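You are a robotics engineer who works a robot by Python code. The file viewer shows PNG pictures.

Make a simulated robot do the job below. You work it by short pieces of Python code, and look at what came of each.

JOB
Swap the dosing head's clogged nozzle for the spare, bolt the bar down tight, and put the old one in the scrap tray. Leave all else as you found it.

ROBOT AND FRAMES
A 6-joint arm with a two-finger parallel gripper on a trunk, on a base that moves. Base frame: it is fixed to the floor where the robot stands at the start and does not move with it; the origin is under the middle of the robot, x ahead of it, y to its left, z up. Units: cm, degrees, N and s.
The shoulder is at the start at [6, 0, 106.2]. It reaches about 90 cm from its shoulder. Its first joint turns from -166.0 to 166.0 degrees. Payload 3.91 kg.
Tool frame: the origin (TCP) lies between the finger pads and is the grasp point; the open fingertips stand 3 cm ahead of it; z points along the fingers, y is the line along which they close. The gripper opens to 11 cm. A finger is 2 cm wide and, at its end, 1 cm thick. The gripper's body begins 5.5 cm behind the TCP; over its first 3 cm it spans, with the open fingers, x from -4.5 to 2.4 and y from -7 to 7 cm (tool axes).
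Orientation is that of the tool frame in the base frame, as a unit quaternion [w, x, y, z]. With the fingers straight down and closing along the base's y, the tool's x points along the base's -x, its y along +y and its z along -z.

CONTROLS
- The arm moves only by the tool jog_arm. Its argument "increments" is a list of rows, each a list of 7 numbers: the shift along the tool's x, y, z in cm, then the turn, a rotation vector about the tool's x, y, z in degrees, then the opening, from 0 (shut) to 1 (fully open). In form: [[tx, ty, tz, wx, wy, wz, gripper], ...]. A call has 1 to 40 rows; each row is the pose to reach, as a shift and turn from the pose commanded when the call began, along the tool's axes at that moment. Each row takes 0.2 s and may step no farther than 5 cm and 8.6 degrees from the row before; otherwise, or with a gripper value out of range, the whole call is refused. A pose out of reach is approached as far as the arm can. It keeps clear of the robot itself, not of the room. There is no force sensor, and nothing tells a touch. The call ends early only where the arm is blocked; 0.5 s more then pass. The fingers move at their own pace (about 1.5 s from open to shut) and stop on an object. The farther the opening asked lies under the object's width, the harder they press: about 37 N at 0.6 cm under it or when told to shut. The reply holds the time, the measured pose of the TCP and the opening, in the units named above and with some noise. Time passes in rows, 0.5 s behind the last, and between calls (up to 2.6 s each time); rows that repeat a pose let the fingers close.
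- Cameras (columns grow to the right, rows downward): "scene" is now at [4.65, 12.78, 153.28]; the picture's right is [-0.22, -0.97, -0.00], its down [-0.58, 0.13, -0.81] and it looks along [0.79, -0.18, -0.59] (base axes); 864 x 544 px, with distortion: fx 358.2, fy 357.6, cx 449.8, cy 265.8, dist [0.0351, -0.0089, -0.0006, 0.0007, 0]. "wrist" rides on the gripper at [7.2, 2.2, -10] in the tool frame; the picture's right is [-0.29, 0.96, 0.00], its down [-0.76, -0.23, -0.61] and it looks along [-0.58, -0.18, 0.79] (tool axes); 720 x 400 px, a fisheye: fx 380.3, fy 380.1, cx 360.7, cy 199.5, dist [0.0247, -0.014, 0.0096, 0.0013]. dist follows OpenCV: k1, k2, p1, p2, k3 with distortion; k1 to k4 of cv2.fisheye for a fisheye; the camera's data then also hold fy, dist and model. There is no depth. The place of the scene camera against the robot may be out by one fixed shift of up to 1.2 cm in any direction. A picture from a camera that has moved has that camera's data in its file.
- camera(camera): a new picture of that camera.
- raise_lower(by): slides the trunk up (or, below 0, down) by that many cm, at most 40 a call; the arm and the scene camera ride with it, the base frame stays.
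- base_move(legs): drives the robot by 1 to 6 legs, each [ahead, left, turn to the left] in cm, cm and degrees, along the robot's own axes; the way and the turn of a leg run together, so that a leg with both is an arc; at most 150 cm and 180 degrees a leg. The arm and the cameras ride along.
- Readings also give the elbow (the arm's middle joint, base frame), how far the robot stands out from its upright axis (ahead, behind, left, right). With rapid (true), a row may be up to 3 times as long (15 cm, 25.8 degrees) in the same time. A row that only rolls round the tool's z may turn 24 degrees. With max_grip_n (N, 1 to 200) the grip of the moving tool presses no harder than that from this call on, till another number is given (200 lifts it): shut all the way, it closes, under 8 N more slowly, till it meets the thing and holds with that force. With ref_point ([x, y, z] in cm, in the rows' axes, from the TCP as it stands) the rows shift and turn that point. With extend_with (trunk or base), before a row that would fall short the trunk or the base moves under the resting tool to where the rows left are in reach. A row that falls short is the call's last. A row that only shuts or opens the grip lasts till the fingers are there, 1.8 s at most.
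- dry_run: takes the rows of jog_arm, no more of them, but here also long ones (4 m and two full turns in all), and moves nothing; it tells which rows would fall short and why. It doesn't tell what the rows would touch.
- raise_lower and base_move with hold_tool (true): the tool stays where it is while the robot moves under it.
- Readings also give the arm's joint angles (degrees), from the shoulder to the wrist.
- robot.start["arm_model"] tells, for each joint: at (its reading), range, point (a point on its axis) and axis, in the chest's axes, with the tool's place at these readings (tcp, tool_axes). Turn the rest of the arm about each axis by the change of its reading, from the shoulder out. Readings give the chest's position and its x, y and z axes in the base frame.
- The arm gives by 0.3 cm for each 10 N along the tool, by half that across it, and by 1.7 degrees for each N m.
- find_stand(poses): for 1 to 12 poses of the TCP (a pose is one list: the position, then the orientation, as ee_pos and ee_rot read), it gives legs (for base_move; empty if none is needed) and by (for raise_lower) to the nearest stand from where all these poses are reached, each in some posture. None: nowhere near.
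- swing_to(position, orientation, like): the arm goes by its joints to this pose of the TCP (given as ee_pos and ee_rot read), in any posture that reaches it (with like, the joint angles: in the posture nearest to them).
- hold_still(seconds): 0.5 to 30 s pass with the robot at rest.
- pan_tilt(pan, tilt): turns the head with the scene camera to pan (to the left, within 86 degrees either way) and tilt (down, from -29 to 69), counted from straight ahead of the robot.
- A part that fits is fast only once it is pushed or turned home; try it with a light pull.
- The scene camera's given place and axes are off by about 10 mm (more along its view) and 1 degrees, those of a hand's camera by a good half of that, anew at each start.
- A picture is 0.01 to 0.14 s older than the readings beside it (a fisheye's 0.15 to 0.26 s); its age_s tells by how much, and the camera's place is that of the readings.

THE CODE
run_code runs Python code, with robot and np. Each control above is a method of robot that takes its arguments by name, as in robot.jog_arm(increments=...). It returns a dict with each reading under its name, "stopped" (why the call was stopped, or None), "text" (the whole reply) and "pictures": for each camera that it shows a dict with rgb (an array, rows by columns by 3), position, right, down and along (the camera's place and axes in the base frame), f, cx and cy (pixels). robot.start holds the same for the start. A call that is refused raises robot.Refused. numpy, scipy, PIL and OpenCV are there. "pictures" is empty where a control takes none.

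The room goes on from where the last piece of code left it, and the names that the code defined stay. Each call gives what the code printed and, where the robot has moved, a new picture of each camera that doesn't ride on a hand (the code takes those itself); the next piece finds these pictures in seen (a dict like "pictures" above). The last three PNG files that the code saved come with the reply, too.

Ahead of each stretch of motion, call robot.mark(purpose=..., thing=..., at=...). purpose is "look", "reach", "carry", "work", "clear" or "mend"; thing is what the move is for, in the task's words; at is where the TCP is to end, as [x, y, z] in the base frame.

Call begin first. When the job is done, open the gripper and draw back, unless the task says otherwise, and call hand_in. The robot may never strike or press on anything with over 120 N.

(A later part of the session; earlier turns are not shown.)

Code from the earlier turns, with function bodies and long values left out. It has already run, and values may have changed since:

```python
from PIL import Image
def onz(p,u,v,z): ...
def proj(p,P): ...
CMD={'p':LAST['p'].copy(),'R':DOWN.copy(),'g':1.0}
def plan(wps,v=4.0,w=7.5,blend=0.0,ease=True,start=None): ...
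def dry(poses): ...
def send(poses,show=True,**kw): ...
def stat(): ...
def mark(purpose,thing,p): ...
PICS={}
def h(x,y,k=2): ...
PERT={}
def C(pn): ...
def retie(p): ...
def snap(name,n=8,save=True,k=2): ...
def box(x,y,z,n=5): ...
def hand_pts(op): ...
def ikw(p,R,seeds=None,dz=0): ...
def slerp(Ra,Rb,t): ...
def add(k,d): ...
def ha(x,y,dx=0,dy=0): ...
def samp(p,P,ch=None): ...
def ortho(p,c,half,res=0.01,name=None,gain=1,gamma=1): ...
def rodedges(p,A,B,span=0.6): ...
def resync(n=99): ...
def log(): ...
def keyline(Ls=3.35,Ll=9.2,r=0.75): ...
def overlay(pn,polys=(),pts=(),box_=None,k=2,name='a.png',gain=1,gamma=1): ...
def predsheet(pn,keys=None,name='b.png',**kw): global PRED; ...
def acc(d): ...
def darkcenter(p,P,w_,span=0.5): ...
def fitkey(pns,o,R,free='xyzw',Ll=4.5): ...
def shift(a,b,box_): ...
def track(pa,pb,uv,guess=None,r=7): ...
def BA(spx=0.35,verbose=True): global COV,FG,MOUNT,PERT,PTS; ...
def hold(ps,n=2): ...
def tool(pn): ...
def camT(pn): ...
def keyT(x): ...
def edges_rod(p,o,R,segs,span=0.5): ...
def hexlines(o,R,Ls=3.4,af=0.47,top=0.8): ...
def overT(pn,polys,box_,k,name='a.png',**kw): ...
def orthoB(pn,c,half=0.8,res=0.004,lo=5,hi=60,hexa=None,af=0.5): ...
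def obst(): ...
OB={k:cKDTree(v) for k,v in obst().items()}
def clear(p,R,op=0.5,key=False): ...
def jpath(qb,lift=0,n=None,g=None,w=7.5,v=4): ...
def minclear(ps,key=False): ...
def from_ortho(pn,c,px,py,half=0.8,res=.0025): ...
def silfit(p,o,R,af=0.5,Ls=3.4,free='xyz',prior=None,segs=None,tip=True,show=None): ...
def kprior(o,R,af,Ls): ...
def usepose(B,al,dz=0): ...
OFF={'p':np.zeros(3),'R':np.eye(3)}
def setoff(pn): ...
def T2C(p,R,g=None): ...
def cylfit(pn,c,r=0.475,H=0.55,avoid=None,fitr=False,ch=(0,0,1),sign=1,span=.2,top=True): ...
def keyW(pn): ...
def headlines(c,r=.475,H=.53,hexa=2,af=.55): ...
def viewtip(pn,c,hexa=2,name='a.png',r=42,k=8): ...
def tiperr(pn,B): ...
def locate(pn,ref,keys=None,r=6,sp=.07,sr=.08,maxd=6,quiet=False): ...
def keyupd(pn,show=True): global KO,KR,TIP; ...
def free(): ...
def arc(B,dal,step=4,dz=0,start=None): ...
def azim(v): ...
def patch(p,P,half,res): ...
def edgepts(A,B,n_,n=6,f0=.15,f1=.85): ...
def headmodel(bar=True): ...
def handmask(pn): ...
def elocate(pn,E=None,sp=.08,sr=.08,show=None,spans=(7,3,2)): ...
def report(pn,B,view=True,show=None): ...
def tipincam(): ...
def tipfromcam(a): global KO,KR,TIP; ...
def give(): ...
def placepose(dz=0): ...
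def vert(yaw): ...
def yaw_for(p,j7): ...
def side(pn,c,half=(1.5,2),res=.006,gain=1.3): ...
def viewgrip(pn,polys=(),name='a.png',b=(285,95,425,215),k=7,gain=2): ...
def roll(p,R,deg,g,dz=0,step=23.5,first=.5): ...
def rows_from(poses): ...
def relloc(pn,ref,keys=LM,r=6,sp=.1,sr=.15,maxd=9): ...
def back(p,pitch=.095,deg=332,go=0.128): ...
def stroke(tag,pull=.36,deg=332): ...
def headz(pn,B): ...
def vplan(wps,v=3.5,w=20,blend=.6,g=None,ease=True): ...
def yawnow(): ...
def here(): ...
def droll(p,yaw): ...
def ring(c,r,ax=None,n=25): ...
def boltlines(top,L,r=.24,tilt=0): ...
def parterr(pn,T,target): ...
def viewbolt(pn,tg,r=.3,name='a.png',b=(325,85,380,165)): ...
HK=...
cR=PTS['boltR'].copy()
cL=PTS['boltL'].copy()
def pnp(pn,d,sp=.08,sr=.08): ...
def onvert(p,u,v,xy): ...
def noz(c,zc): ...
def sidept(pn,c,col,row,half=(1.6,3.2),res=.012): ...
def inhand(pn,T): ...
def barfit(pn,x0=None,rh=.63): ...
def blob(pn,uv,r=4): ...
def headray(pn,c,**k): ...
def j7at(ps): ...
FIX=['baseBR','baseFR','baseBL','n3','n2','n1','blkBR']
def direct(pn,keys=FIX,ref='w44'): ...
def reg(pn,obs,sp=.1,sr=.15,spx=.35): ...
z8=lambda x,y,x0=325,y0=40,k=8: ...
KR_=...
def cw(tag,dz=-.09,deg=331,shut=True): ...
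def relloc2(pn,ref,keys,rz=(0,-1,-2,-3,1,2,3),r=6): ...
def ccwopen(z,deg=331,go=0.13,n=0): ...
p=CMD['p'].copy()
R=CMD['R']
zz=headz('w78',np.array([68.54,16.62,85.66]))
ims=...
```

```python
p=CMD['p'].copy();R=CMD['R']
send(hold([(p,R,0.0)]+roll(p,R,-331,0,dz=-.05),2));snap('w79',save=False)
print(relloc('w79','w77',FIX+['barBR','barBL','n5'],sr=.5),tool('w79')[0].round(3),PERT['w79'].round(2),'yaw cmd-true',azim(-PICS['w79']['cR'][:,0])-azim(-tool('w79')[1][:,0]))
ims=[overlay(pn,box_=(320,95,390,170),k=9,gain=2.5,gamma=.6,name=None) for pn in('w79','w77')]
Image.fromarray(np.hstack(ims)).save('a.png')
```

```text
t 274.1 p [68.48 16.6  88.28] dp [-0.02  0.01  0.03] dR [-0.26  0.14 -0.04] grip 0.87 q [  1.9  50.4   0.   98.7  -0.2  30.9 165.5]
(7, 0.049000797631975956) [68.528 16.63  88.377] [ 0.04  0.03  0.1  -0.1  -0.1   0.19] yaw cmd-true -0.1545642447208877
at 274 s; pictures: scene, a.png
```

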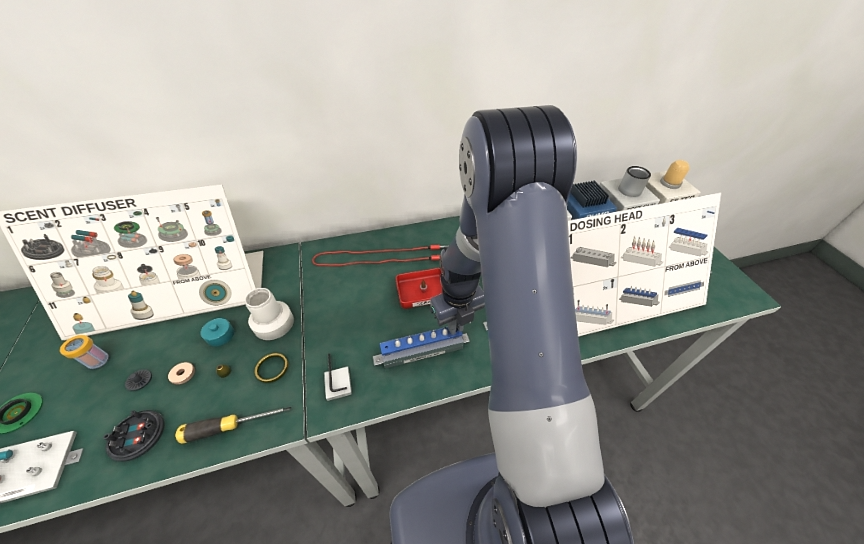

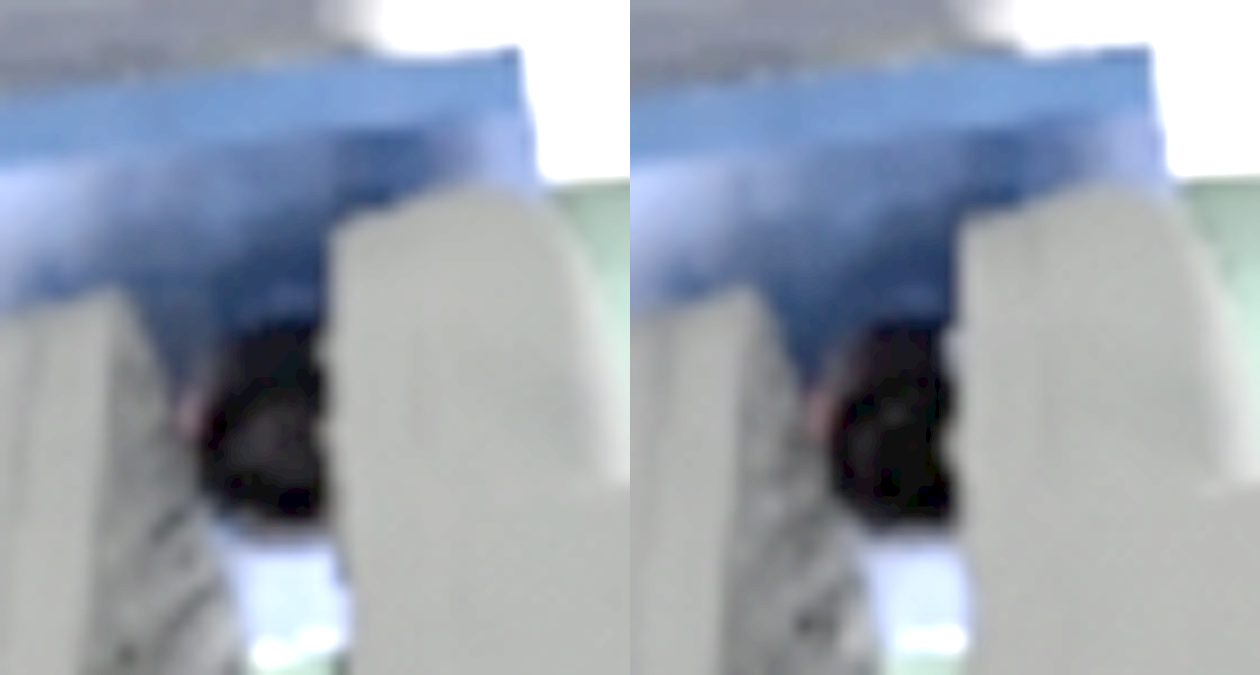

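```python
for pn in('w77','w79'):
    im=PICS[pn]['rgb'].astype(float)[...,2]
    pr=im[:,349:354].mean(1);print(pn,pr[126:136].round(0),pr[150:160].round(0))
    s=pr[150:160];m=(s[0]+s[-1])/2;i=np.argmax(s>m);print('lower edge',150+i-1+(m-s[i-1])/(s[i]-s[i-1]), 'bolt ref px',proj(C(pn),cR)[0].round(2))
for pn in('w44','w77','w79'):
    print(pn,azim(-PICS[pn]['cR'][:,0])-azim(-tool(pn)[1][:,0]));headz(pn,cR.copy())
```

```text
w77 [25. 28. 26. 21. 12.  6.  4.  3.  3.  3.] [  1.   1.   4.  18.  38.  63.  90. 112. 125. 130.]
lower edge 155.07894736842104 bolt ref px [351.83 144.84]
w79 [25. 28. 27. 21. 13.  6.  4.  3.  3.  3.] [  1.   2.   6.  19.  35.  56.  87. 119. 133. 137.]
lower edge 155.4235668789809 bolt ref px [351.86 145.01]
w44 -0.09333464273046843
w44 cyl [68.544 16.625 85.625] r 0.473 n 38 rms 0.016
head top z 85.62 side [0.   0.01]
w77 -0.05167417786248052
w77 cyl [68.503 16.585 85.625] r 0.475 n 21 rms 0.016
head top z 85.68 side [-0.   -0.04]
w79 -0.1545642447208877
w79 cyl [68.484 16.587 85.625] r 0.475 n 23 rms 0.031
head top z 85.72 side [-0.   -0.04]
at 274 s; pictures: none, as the robot has not moved
```

```python
mark('clear','bolt',(cR[0],cR[1],91.3))
p=CMD['p'].copy();R=CMD['R']
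ps=[(p,R,0.13)]+plan([(p+[0,0,1.6],None,0.17,1.0)],start=(p,R,0.13))
send(hold(ps,2));snap('w80',save=False)
print(relloc('w80','w44',FIX+['n5'],sr=.5),tool('w80')[0].round(3));headz('w80',cR.copy())
ims=[overlay(pn,box_=(315,75,395,155),k=9,gain=1.5,gamma=.6,name=None) for pn in('w80','w44')]
Image.fromarray(np.hstack(ims)).save('a.png')
Image.fromarray(np.hstack([orthoB(pn,cR,half=.7,res=.003,lo=0,hi=50) for pn in('w80','w44')])).save('b.png')
```

```text
t 275.9 p [68.53 16.6  89.9 ] dp [0.03 0.01 0.05] dR [ 0.21  0.02 -0.26] grip 1.87 q [  2.1  48.    0.   99.    0.6  32.9 164.8]
(6, 0.04783442371351043) [68.56  16.575 89.861]
w80 cyl [68.523 16.624 85.625] r 0.473 n 38 rms 0.01
head top z 85.66 side [0. 0.]
at 276 s; pictures: scene, a.png, b.png
```

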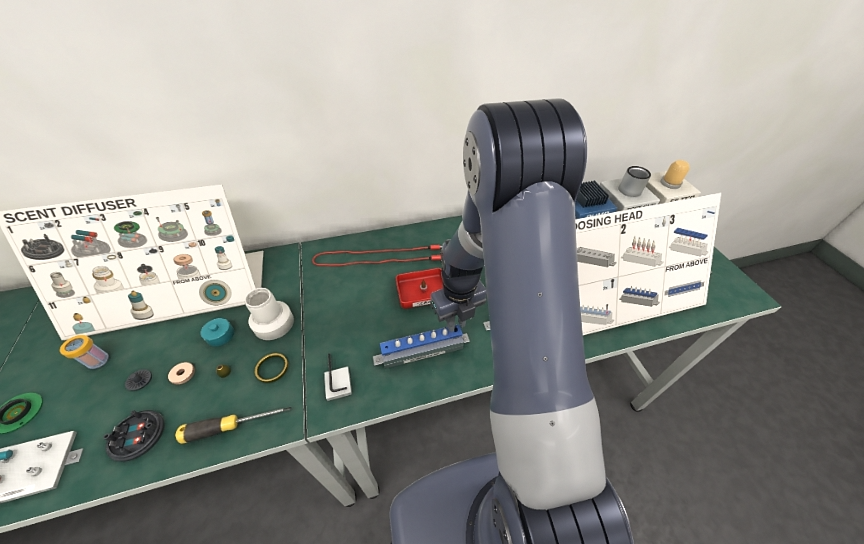

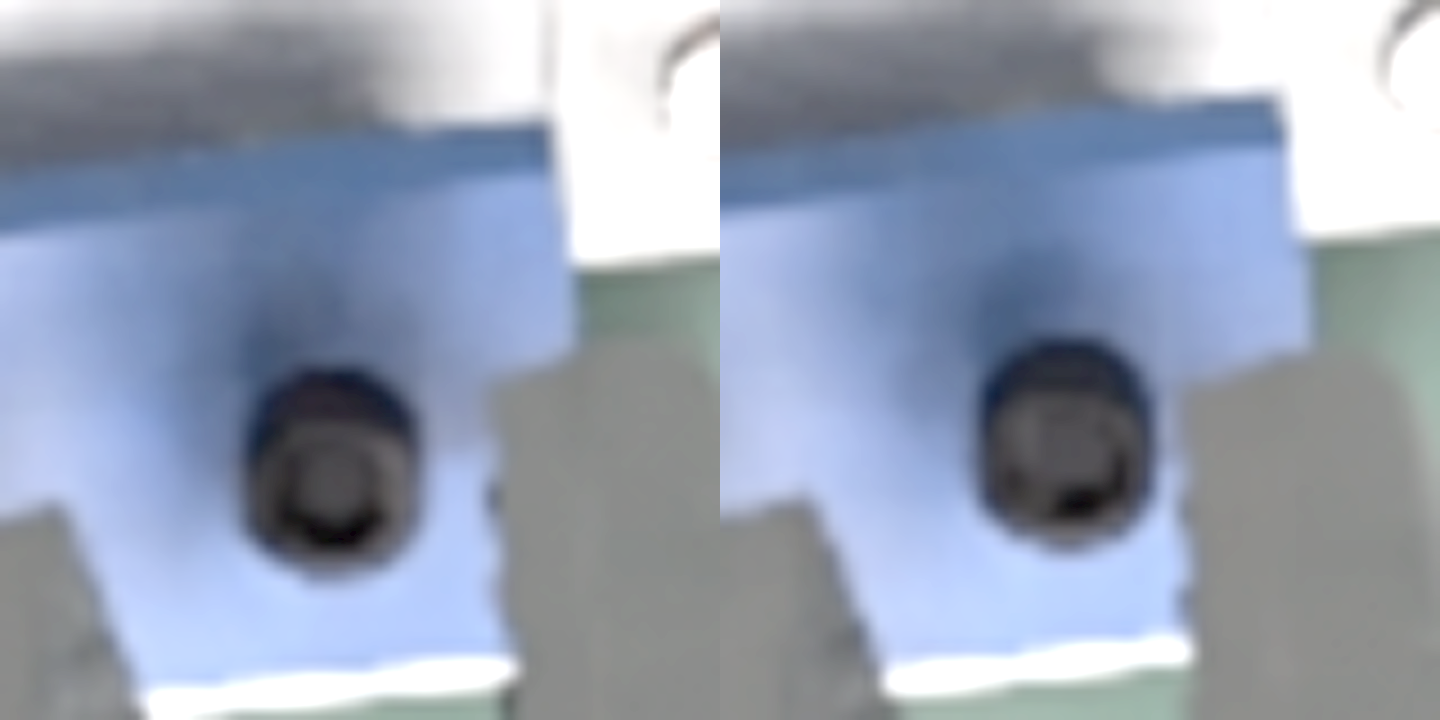

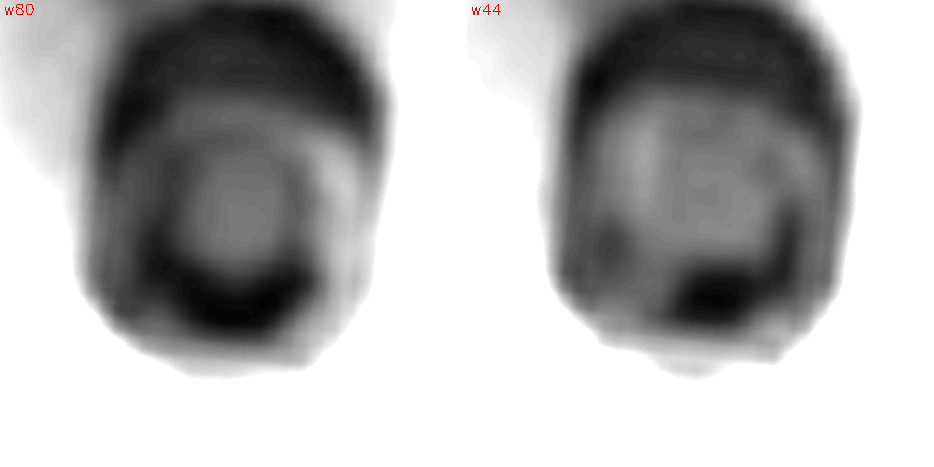

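```python
OFF['p']=np.array([-0.02,0.05,0.0])
H2=np.array([72.09,-2.86,83.92])
mark('reach','bolt',(H2[0],H2[1],86.35))
hp=here();a=(270.2-yawnow())%360;print(a)
ps=vplan([((hp[0]+.1,hp[1]-.5,91.4),4,0.19,2.5),((H2[0],H2[1]+.6,90.6),a,0.2,4),((H2[0],H2[1],88.0),a,0.2,2)],w=8.2,blend=.5)
print(len(ps),minclear(ps),j7at(ps).round(1));print(np.round([p[0] for p in ps],2))
t=dry(ps);print(t[:200])
```

```text
77.60022592432318
13 {'fing': ('noz', 0.8), 'body': ('card', 2.7), 'back': ('card', 2.7), 'cam': ('card', 12.3)} [25.2 57.5  0.  81.2  0.5 41.2 64. ]
[[68.54 16.4  90.44]
 [68.74 15.36 91.32]
 [69.12 13.35 91.28]
 [69.5  11.32 91.19]
 [69.89  9.29 91.1 ]
 [70.27  7.26 91.01]
 [70.66  5.22 90.92]
 [71.05  3.19 90.84]
 [71.43  1.16 90.75]
 [71.82 -0.88 90.66]
 [72.06 -2.33 89.89]
 [72.07 -2.7  88.48]
 [72.07 -2.81 88.  ]]
every row is in reach
at 276 s; pictures: scene
```

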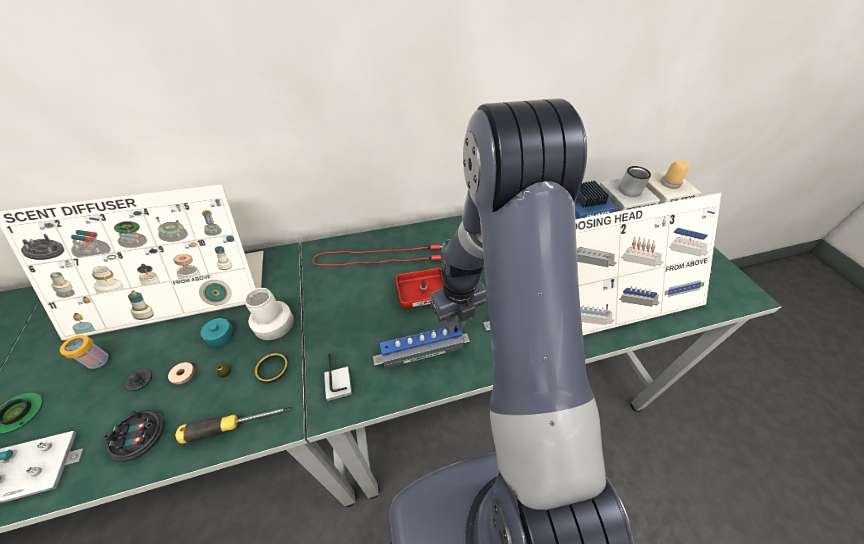

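```python
send(hold(ps,2));snap('w81')
print(relloc('w81','w39',HK),tool('w81')[0].round(3))
c=cylfit('w81',H2.copy(),ch=(1,1,1),span=.3)
print('true-cmd',(tool('w81')[0]-CMD['p']).round(3))
```

```text
t 279.0 p [72.16 -2.93 87.95] dp [ 0.09 -0.12 -0.05] dR [-0.29  0.5  -0.27] grip 2.16 q [25.  57.7  0.  80.8 -0.2 41.6 64.8]
(7, 0.07860343776756906) [72.142 -2.918 88.001]
w81 cyl [72.097 -2.861 83.92 ] r 0.475 n 33 rms 0.016
true-cmd [ 0.072 -0.108  0.001]
at 279 s; pictures: scene, w81.png
```

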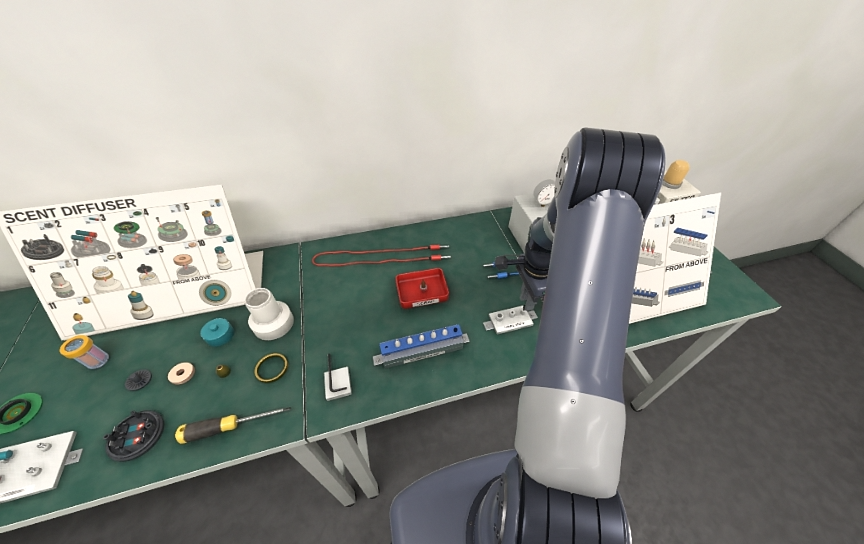

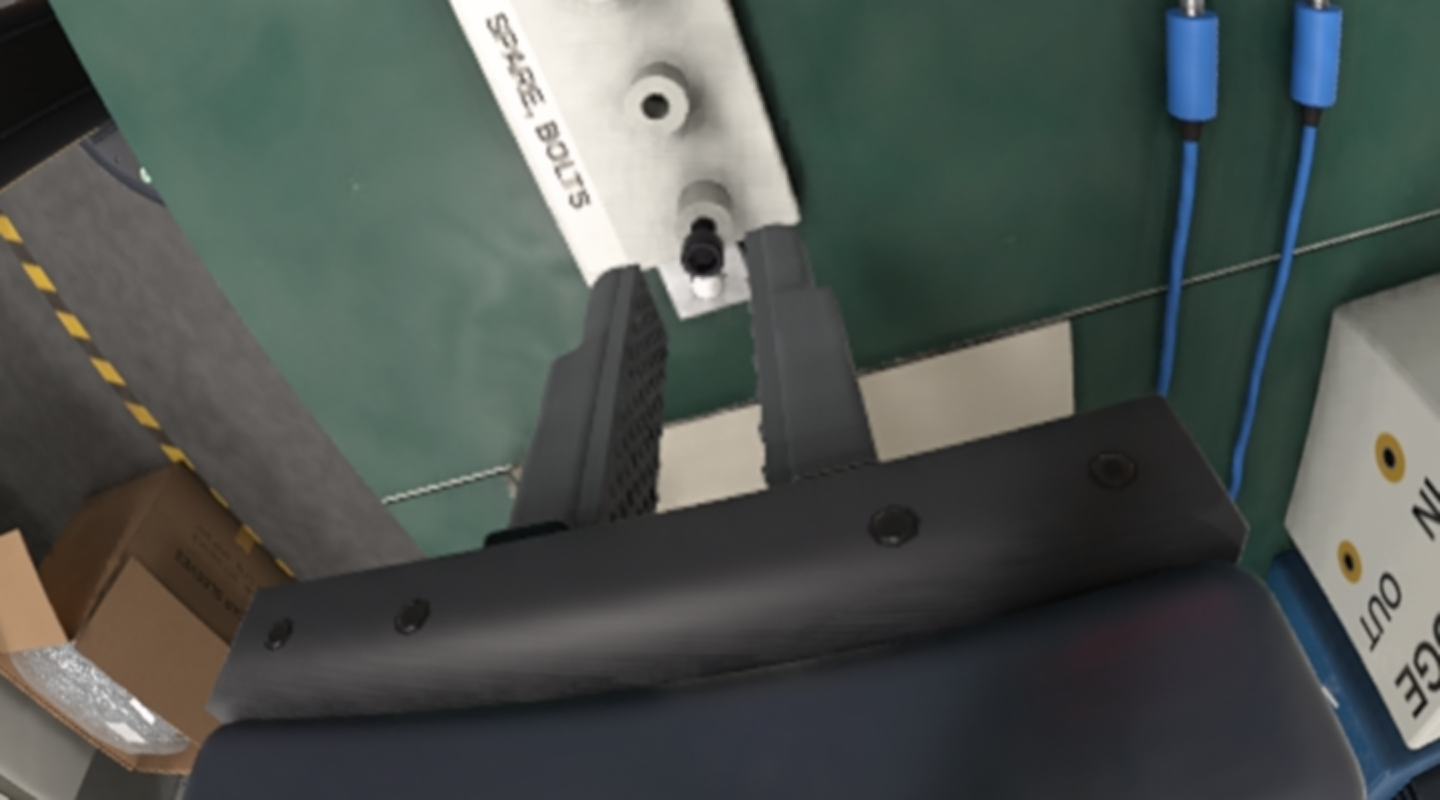

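```python
g2=np.array([72.06,-2.79,86.35]);R0=CMD['R']
send(hold(plan([(g2,None,0.16)],v=1.2)+[(g2,R0,0.0)],1));snap('w82',save=False)
print(relloc('w82','w43',HK),tool('w82')[0].round(3))
ims=[viewgrip(pn,name=None,b=(320,100,390,175),k=9,gain=1.5) for pn in('w82','w70')]
Image.fromarray(np.hstack(ims)).save('a.png')
OFF['p']=np.array([0.0,0.03,-0.03])
hp=here();tgt=np.array([cL[0],cL[1],91.15]);a=(185.6-yawnow())%360
ps=vplan([(hp+[0,0,2.0],0,0,1.2),(hp+[-.2,1.5,6.0],0,0,3),(tgt+[0.2,-1.5,2.6],a,0,3.5),(tgt+[0,0,1.6],a,0,2),(tgt,a,0,1.2)],w=20,blend=.5)
print(a,len(ps),minclear(ps),j7at(ps).round(1));print(np.round([p[0] for p in ps],2))
print(dry(ps)[:200])
```

```text
t 280.6 p [72.12 -2.86 86.35] dp [ 0.06 -0.07  0.  ] dR [-0.25  0.6  -0.27] grip 0.88 q [24.9 59.8  0.  80.2 -0.3 40.2 65. ]
(6, 0.06272812951488049) [72.187 -2.885 86.4  ]
275.3994952683448 22 {'fing': ('parked', 0.3), 'body': ('card', 2.7), 'back': ('card', 2.7), 'cam': ('card', 12.4)} [ -20.5   47.9    0.    95.2    0.1   36.6 -165.5]
[[72.06 -2.79 86.63]
 [72.06 -2.79 87.46]
 [72.02 -2.51 89.04]
 [71.89 -1.5  91.54]
 [71.67  0.4  92.42]
 [71.41  2.68 92.52]
 [71.14  4.97 92.61]
 [70.88  7.25 92.71]
 [70.62  9.54 92.8 ]
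 [70.36 11.82 92.9 ]
 [70.1  14.11 92.99]
 [69.84 16.39 93.09]
 [69.58 18.68 93.18]
 [69.32 20.96 93.28]
 [69.06 23.25 93.37]
 [68.8  25.53 93.47]
 [68.53 27.82 93.57]
 [68.27 30.1  93.66]
 [68.03 32.11 93.3 ]
 [67.91 32.99 92.22]
 [67.91 33.01 91.39]
 [67.91 33.01 91.12]]
every row is in reach
at 281 s; pictures: scene, a.png
```

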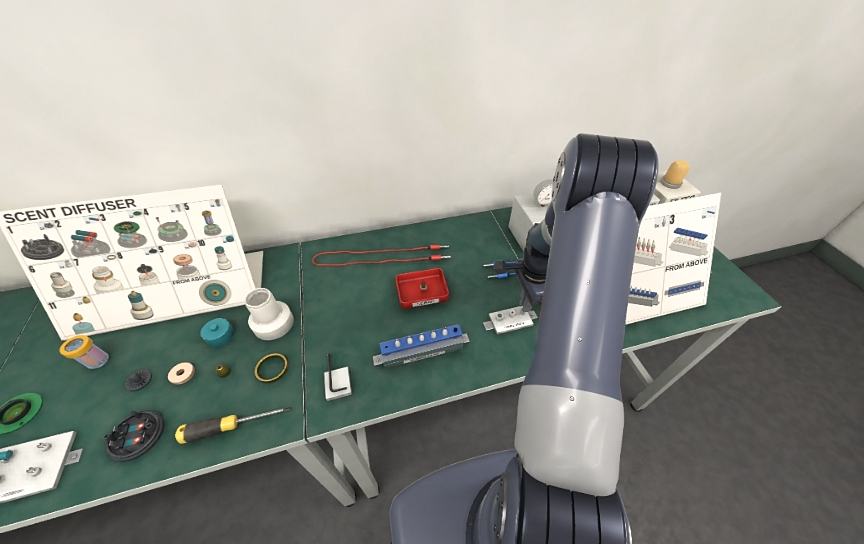

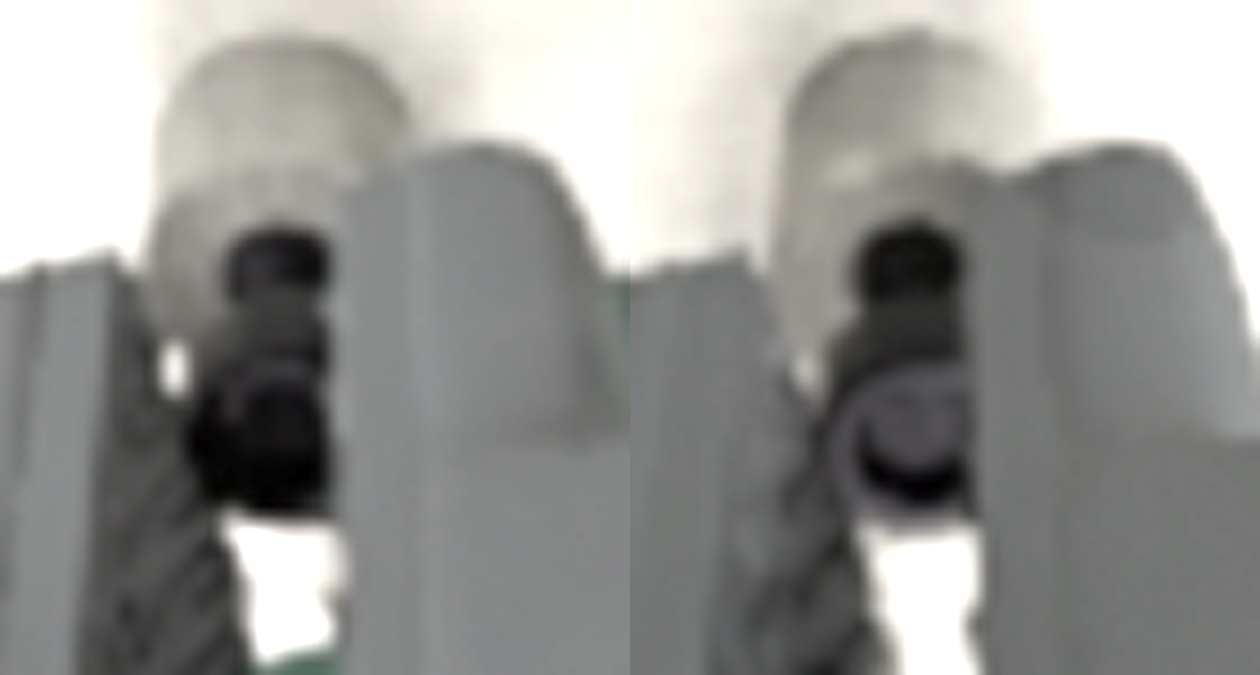

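```python
mark('carry','bolt',(cL[0],cL[1],88.5))
OB.pop('parked',None)
ps=vplan([(hp+[0,0,2.8],0,0,1.2),(hp+[-.2,1.5,6.3],0,0,3),(tgt+[0.2,-1.0,2.7],a,0,3.5),(tgt+[0,0,1.6],a,0,2),(tgt,a,0,1.2)],w=20,blend=.5)
print(np.round([p[0] for p in ps[:5]],2),minclear(ps))
send(hold(ps,2),rapid=True);snap('w83')
```

```text
[[72.06 -2.79 86.64]
 [72.06 -2.79 87.5 ]
 [72.06 -2.78 88.68]
 [71.97 -2.11 90.73]
 [71.78 -0.57 92.58]] {'fing': ('noz', 1.7), 'body': ('card', 2.7), 'back': ('card', 2.7), 'cam': ('card', 12.3)}
t 286.2 p [67.93 32.88 91.04] dp [ 0.02 -0.12 -0.08] dR [-0.06  0.25  0.04] grip 0.88 q [ -20.2   48.1    0.    94.9    0.2   37.  -165.8]
at 286 s; pictures: scene, w83.png
```

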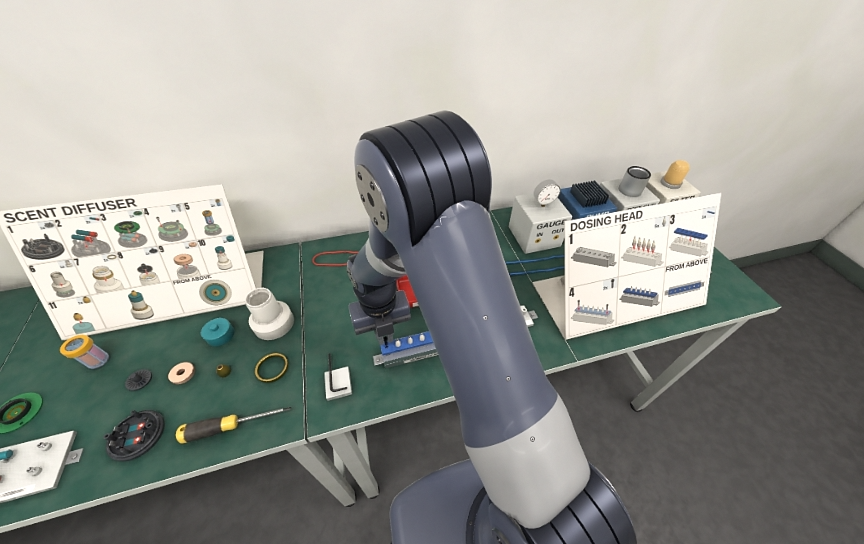

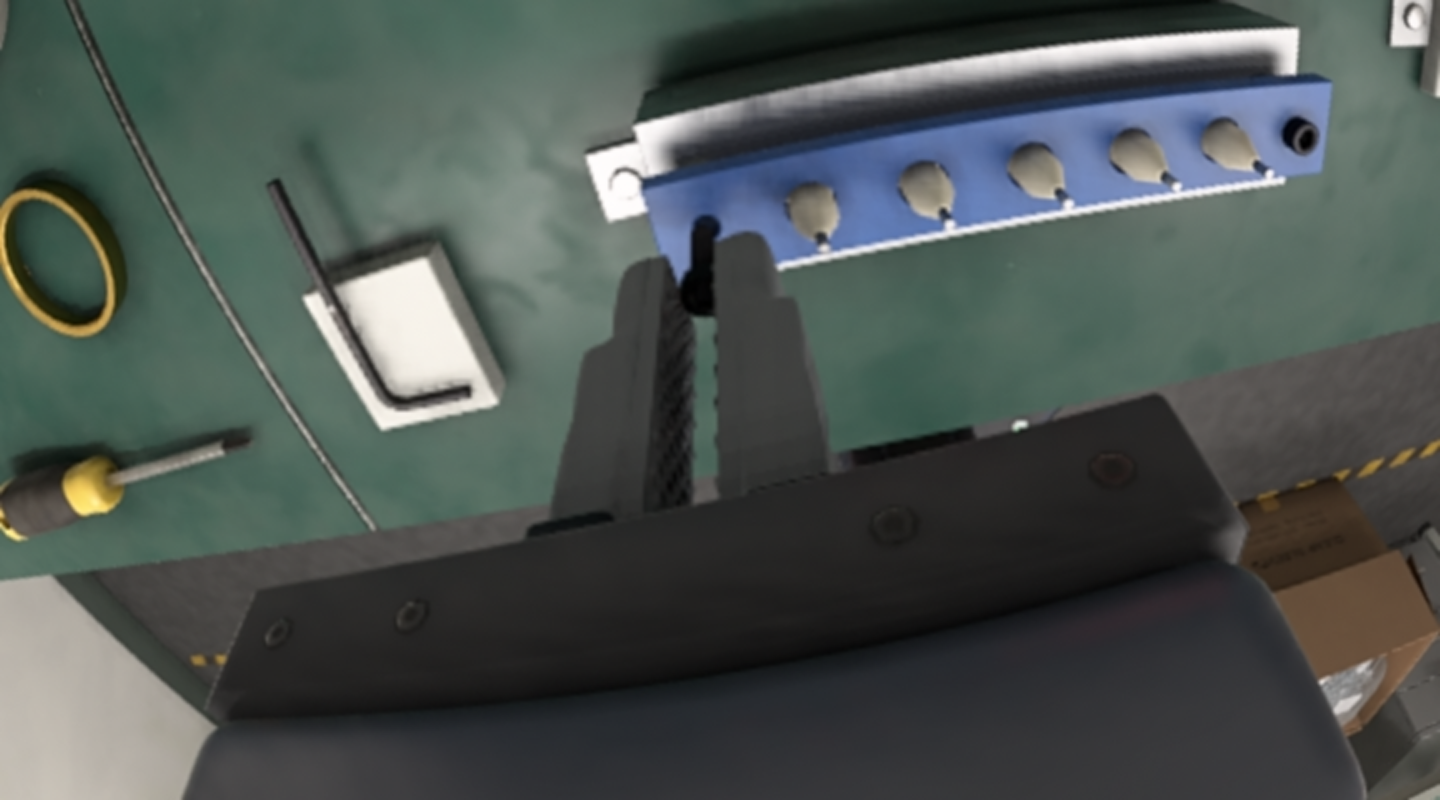

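```python
ob=[('baseBL',h(634,125)),('baseBR',h(1298,28)),('baseFR',h(1284,182)),('n1',blob('w83',h(824,247),3)),('n2',blob('w83',h(949,225),3)),('n3',blob('w83',h(1067,204),3)),('n4',blob('w83',h(1176,186),3)),('n5',blob('w83',h(1269,174),3)),('blkBL',h(303,295)),('blkBR',h(428,254))]
reg('w83',ob)
hL=np.array([cL[0],cL[1],85.1]);tp,tR=tool('w83')
bl=[P@tR.T+tp for P in boltlines([0,-.03,2.45],2.38)]
a_=overlay('w83',[],[PTS[k] for k in ['baseBL','barBL']],box_=(310,55,390,165),k=9,name=None,gain=1.3,gamma=.6)
b_=overlay('w83',bl+[ring(hL,.34)],box_=(310,55,390,165),k=9,name=None,gain=1.3,gamma=.6)
Image.fromarray(np.hstack([a_,b_])).save('a.png')
```

```text
w83 pert [0.108 0.153 0.04  0.034 0.255 0.029] res [[-0.1, -0.1], [0.4, 0.1], [0.0, 1.3], [0.1, 0.0], [-0.0, -0.7], [0.1, -0.6], [-1.0, 0.3], [-0.1, -0.1], [0.0, 0.2], [-0.1, 0.3]] tcp [68.036 33.037 91.08 ]
at 286 s; pictures: a.png
```

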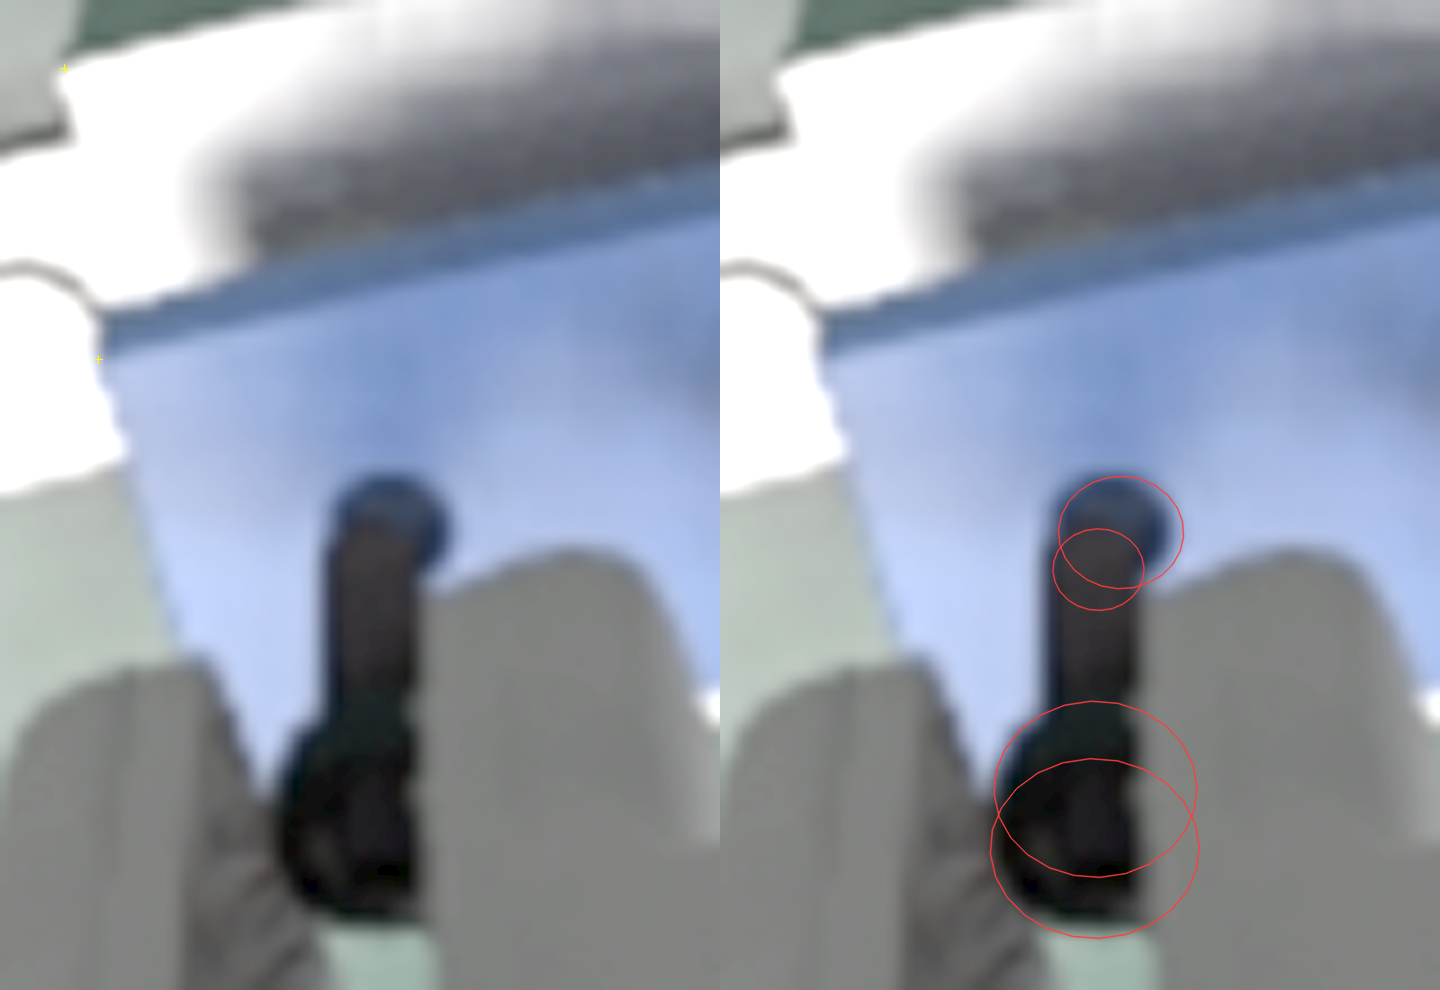

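```python
holeL=onz(C('w83'),*z8(391,528,310,55,9),85.1);print(holeL.round(3))
BT=np.array([0.04,-0.05,5.38]);e=parterr('w83',BT,holeL);parterr('w83',BT,hL)
viewbolt('w83',holeL,.34,b=(330,95,380,165))
```

```text
[67.949 33.024 85.1  ]
w83 tip-target [0.092 0.08  0.6  ] true-cmd [ 0.123  0.029 -0.04 ]
w83 tip-target [0.129 0.125 0.6  ] true-cmd [ 0.123  0.029 -0.04 ]
at 286 s; pictures: a.png
```

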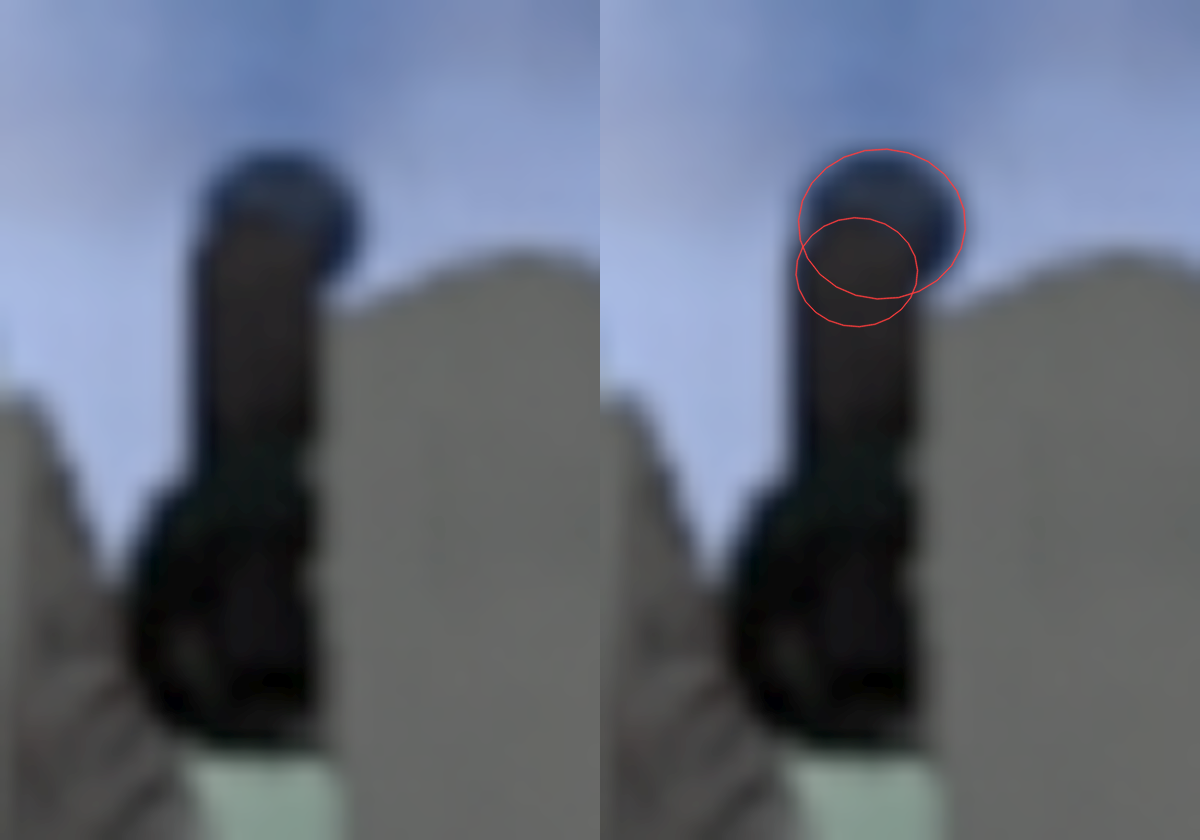

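```python
p1=CMD['p']+[-0.06,-0.09,-0.35]
ps=plan([(p1,None,0,.45),(p1+[0,0,-0.6],None,0,.4)],blend=.3)
send(hold(ps,2));snap('w84',save=False)
KL_=['baseBL','baseBR','baseFR','n1','n2','n3','n4','n5','blkBL','blkBR','tabL2']
print(relloc('w84','w83',KL_));parterr('w84',BT,(hL+holeL)/2)
viewbolt('w84',holeL,.34,b=(330,95,380,165))
```

```text
t 287.7 p [67.92 32.85 90.25] dp [ 0.07 -0.07  0.08] dR [-0.01  0.41  0.04] grip 0.88 q [ -20.1   49.2    0.    94.9    0.3   36.  -166. ]
(10, 0.14021193491155515)
w84 tip-target [ 0.021 -0.059 -0.242] true-cmd [ 0.05  -0.053  0.067]
at 288 s; pictures: scene, a.png
```

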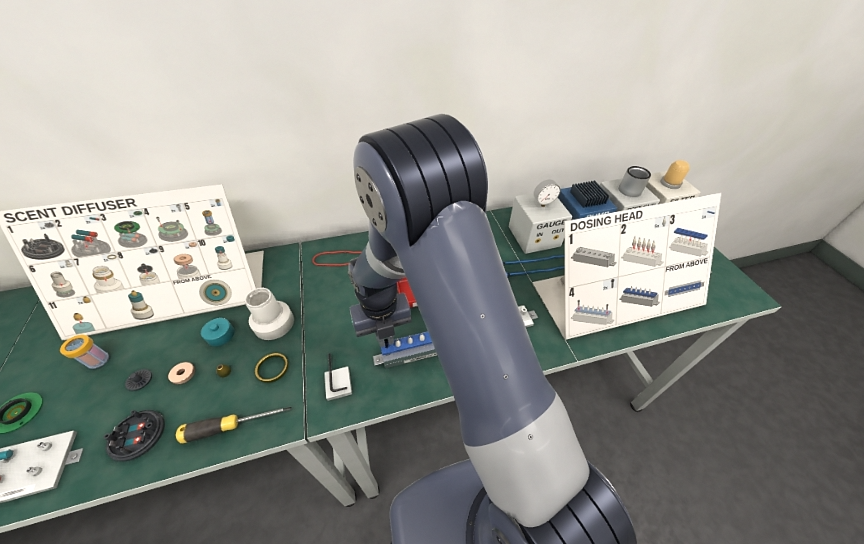

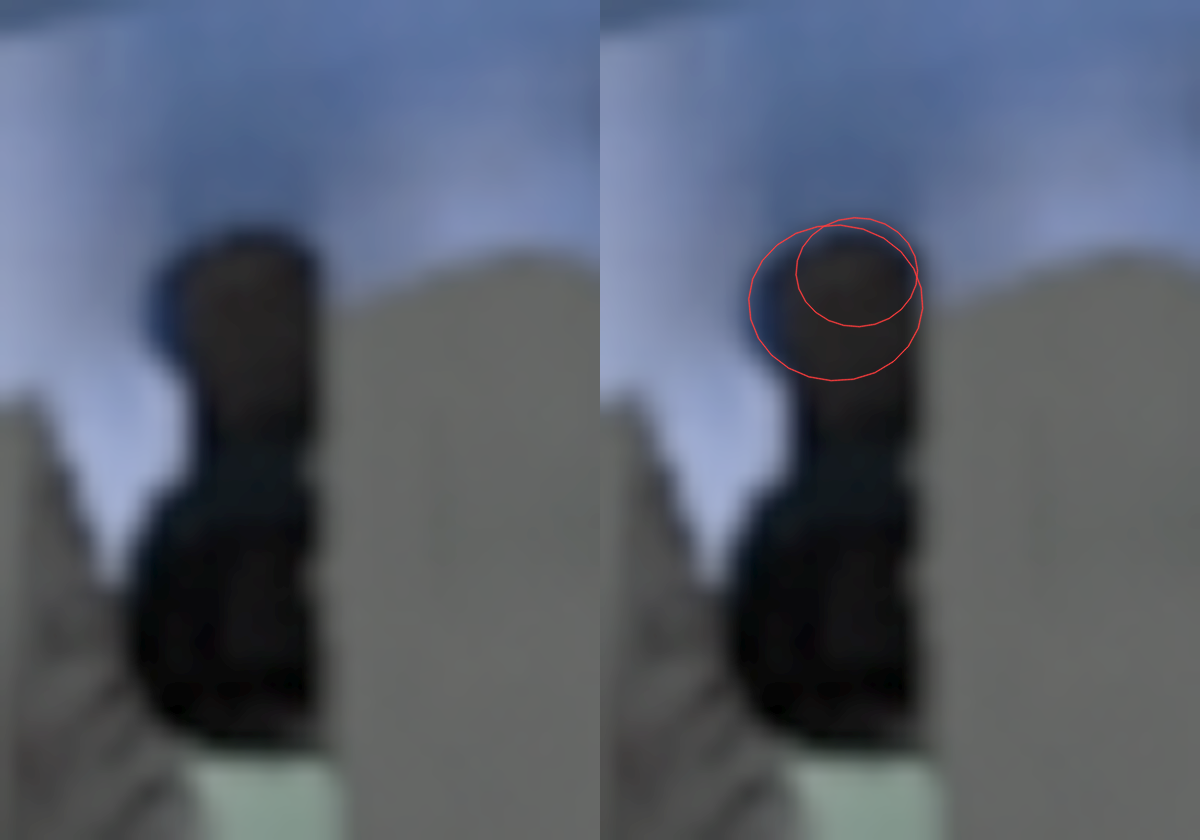

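```python
p1=CMD['p']+[-0.015,0.03,-0.25]
ps=plan([(p1,None,0,.35),(p1+[0,0,-0.65],None,0,.4)],blend=.2)
send(hold(ps,2));snap('w85',save=False)
print(relloc('w85','w84',KL_));parterr('w85',BT,hL)
viewbolt('w85',holeL,.34,b=(330,95,380,165))
```

```text
t 289.2 p [67.82 32.91 89.25] dp [-0.02 -0.03 -0.02] dR [-0.06  0.25  0.04] grip 0.88 q [ -20.2   50.4    0.    94.9    0.3   34.7 -165.9]
(10, 0.1986861582141657)
w85 tip-target [-0.053  0.    -1.204] true-cmd [-0.086 -0.054  0.005]
at 289 s; pictures: scene, a.png
```

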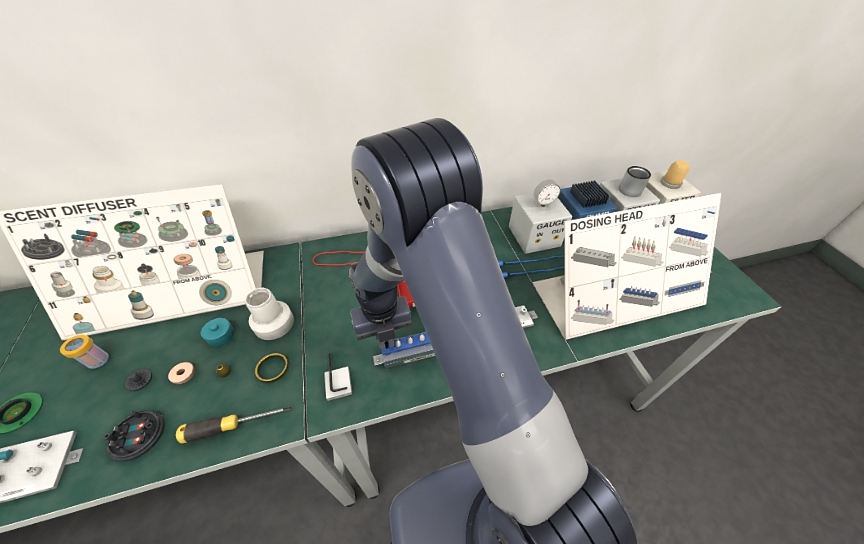

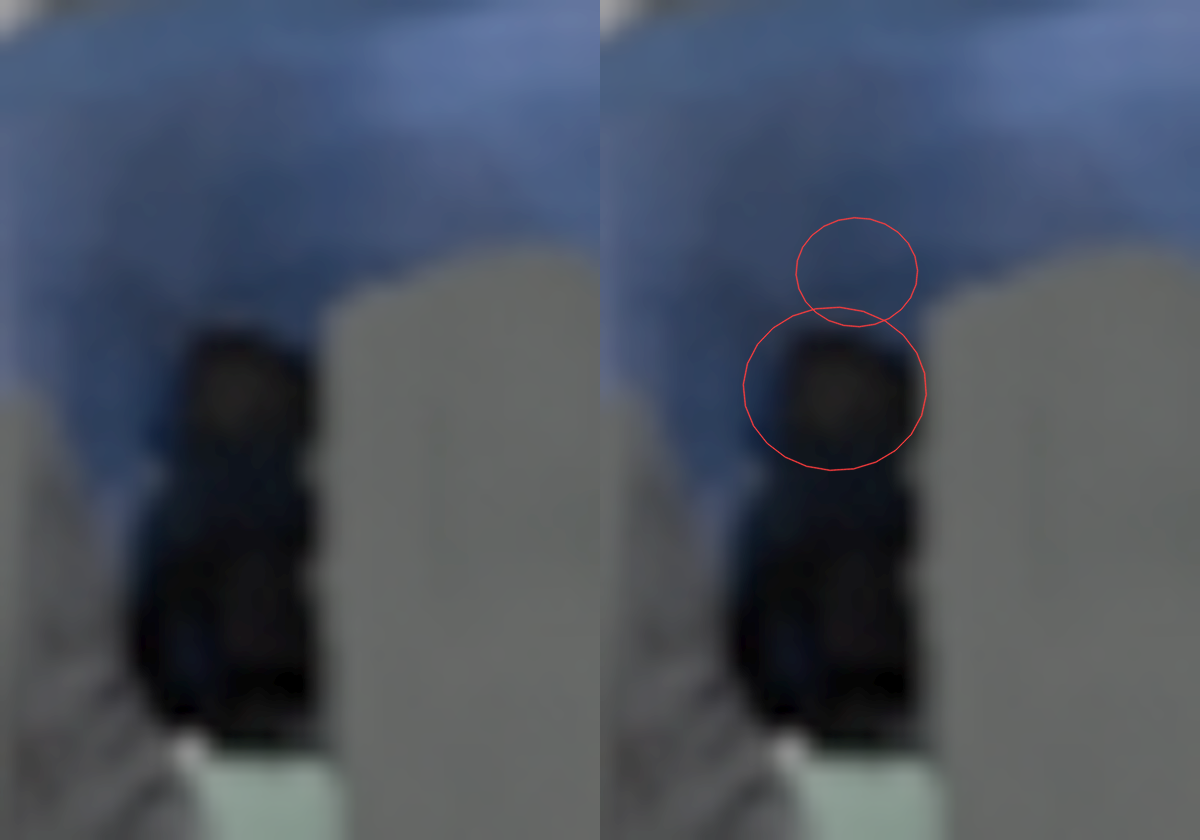

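```python
ps=plan([(np.array([67.88,32.98,88.38]),None,0,.4)])
send(hold(ps,2));snap('w86',save=False)
print(relloc('w86','w85',KL_));parterr('w86',BT,hL);print('head top',tool('w86')[0][2]-2.47)
viewbolt('w86',holeL,.34,b=(330,95,380,165))
```

```text
t 290.7 p [67.83 32.96 88.35] dp [-0.05 -0.02 -0.03] dR [0.1  0.2  0.04] grip 0.88 q [ -20.3   51.6    0.    94.8    0.4   33.5 -165.9]
(10, 0.08490143954230689)
w86 tip-target [-0.049  0.104 -2.041] true-cmd [-0.167  0.006  0.057]
head top 85.9665013747852
at 291 s; pictures: scene, a.png
```

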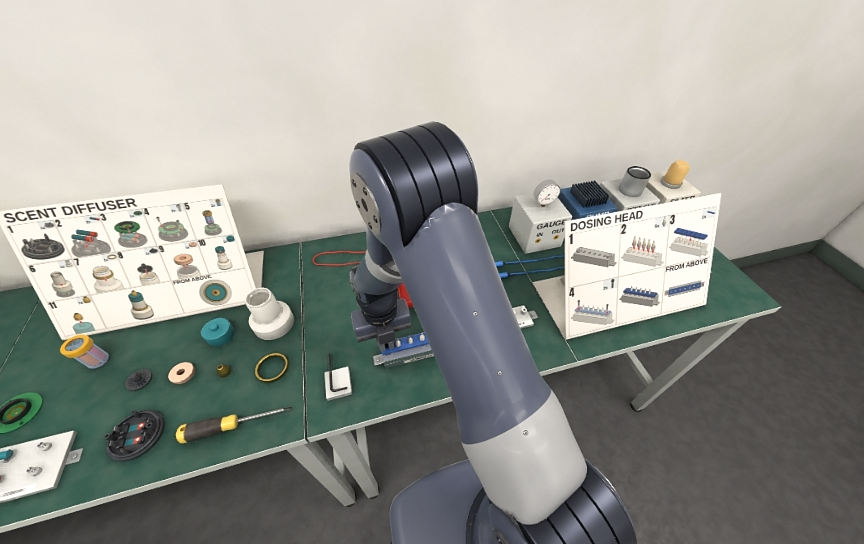

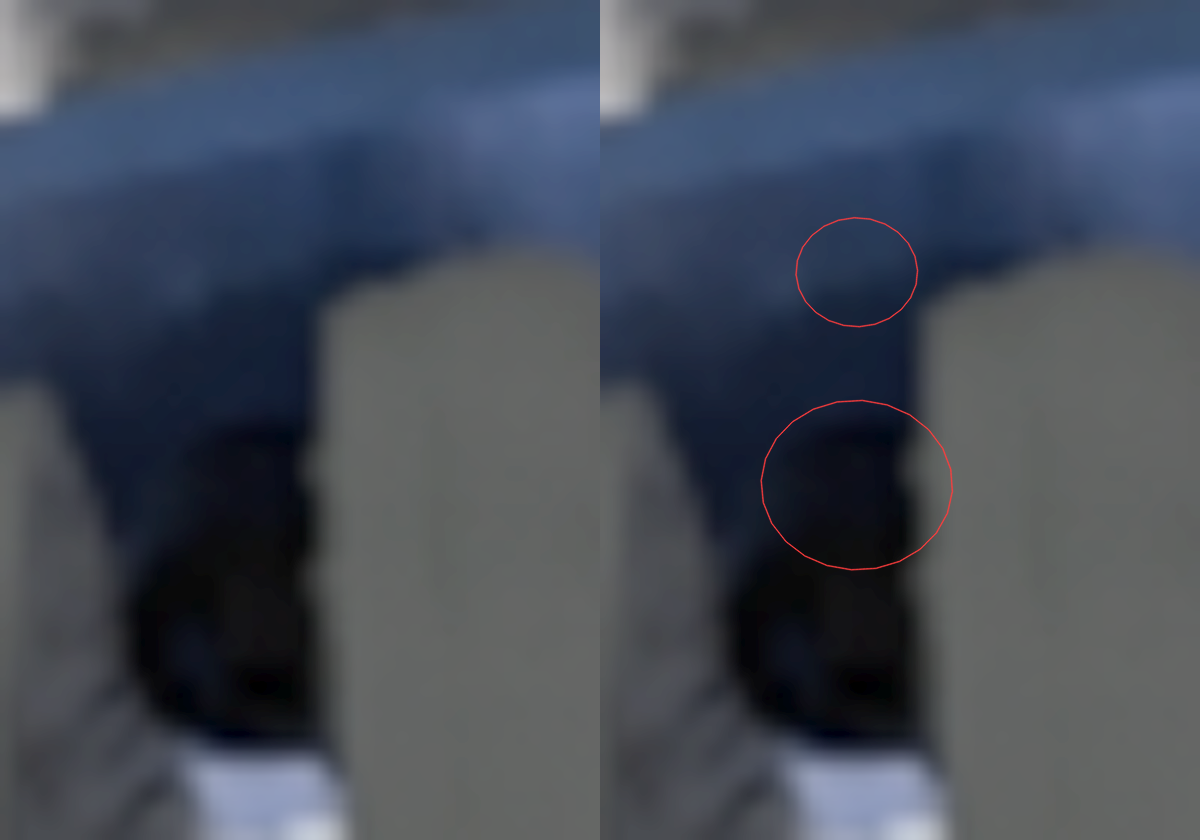

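```python
def tipobs(pn,keys,r=3):
    out=[]
    for k in keys:
        g=proj(C(pn),PTS[k])[0]
        if 5<g[0]<714 and 5<g[1]<300 and not handmask(pn)[int(g[1]),int(g[0])]: out.append((k,blob(pn,g,r)))
    return out
overlay('w86',[],[PTS[k] for k in KL_]+[PTS['barBL'],PTS['barBR'],PTS['barFR'],cR],box_=(100,0,720,230),k=3);
print(relloc('w86','w38',KL_),tool('w86')[0].round(3),tool('w38')[0])
print(relloc('w86','w83',KL_),tool('w86')[0].round(3))
```

```text
(8, 1.614915601549555) [67.738 33.155 88.453] [68.00034054 32.84554439 89.07      ]
(10, 0.19022310388510277) [67.682 32.974 88.4  ]
at 291 s; pictures: a.png
```

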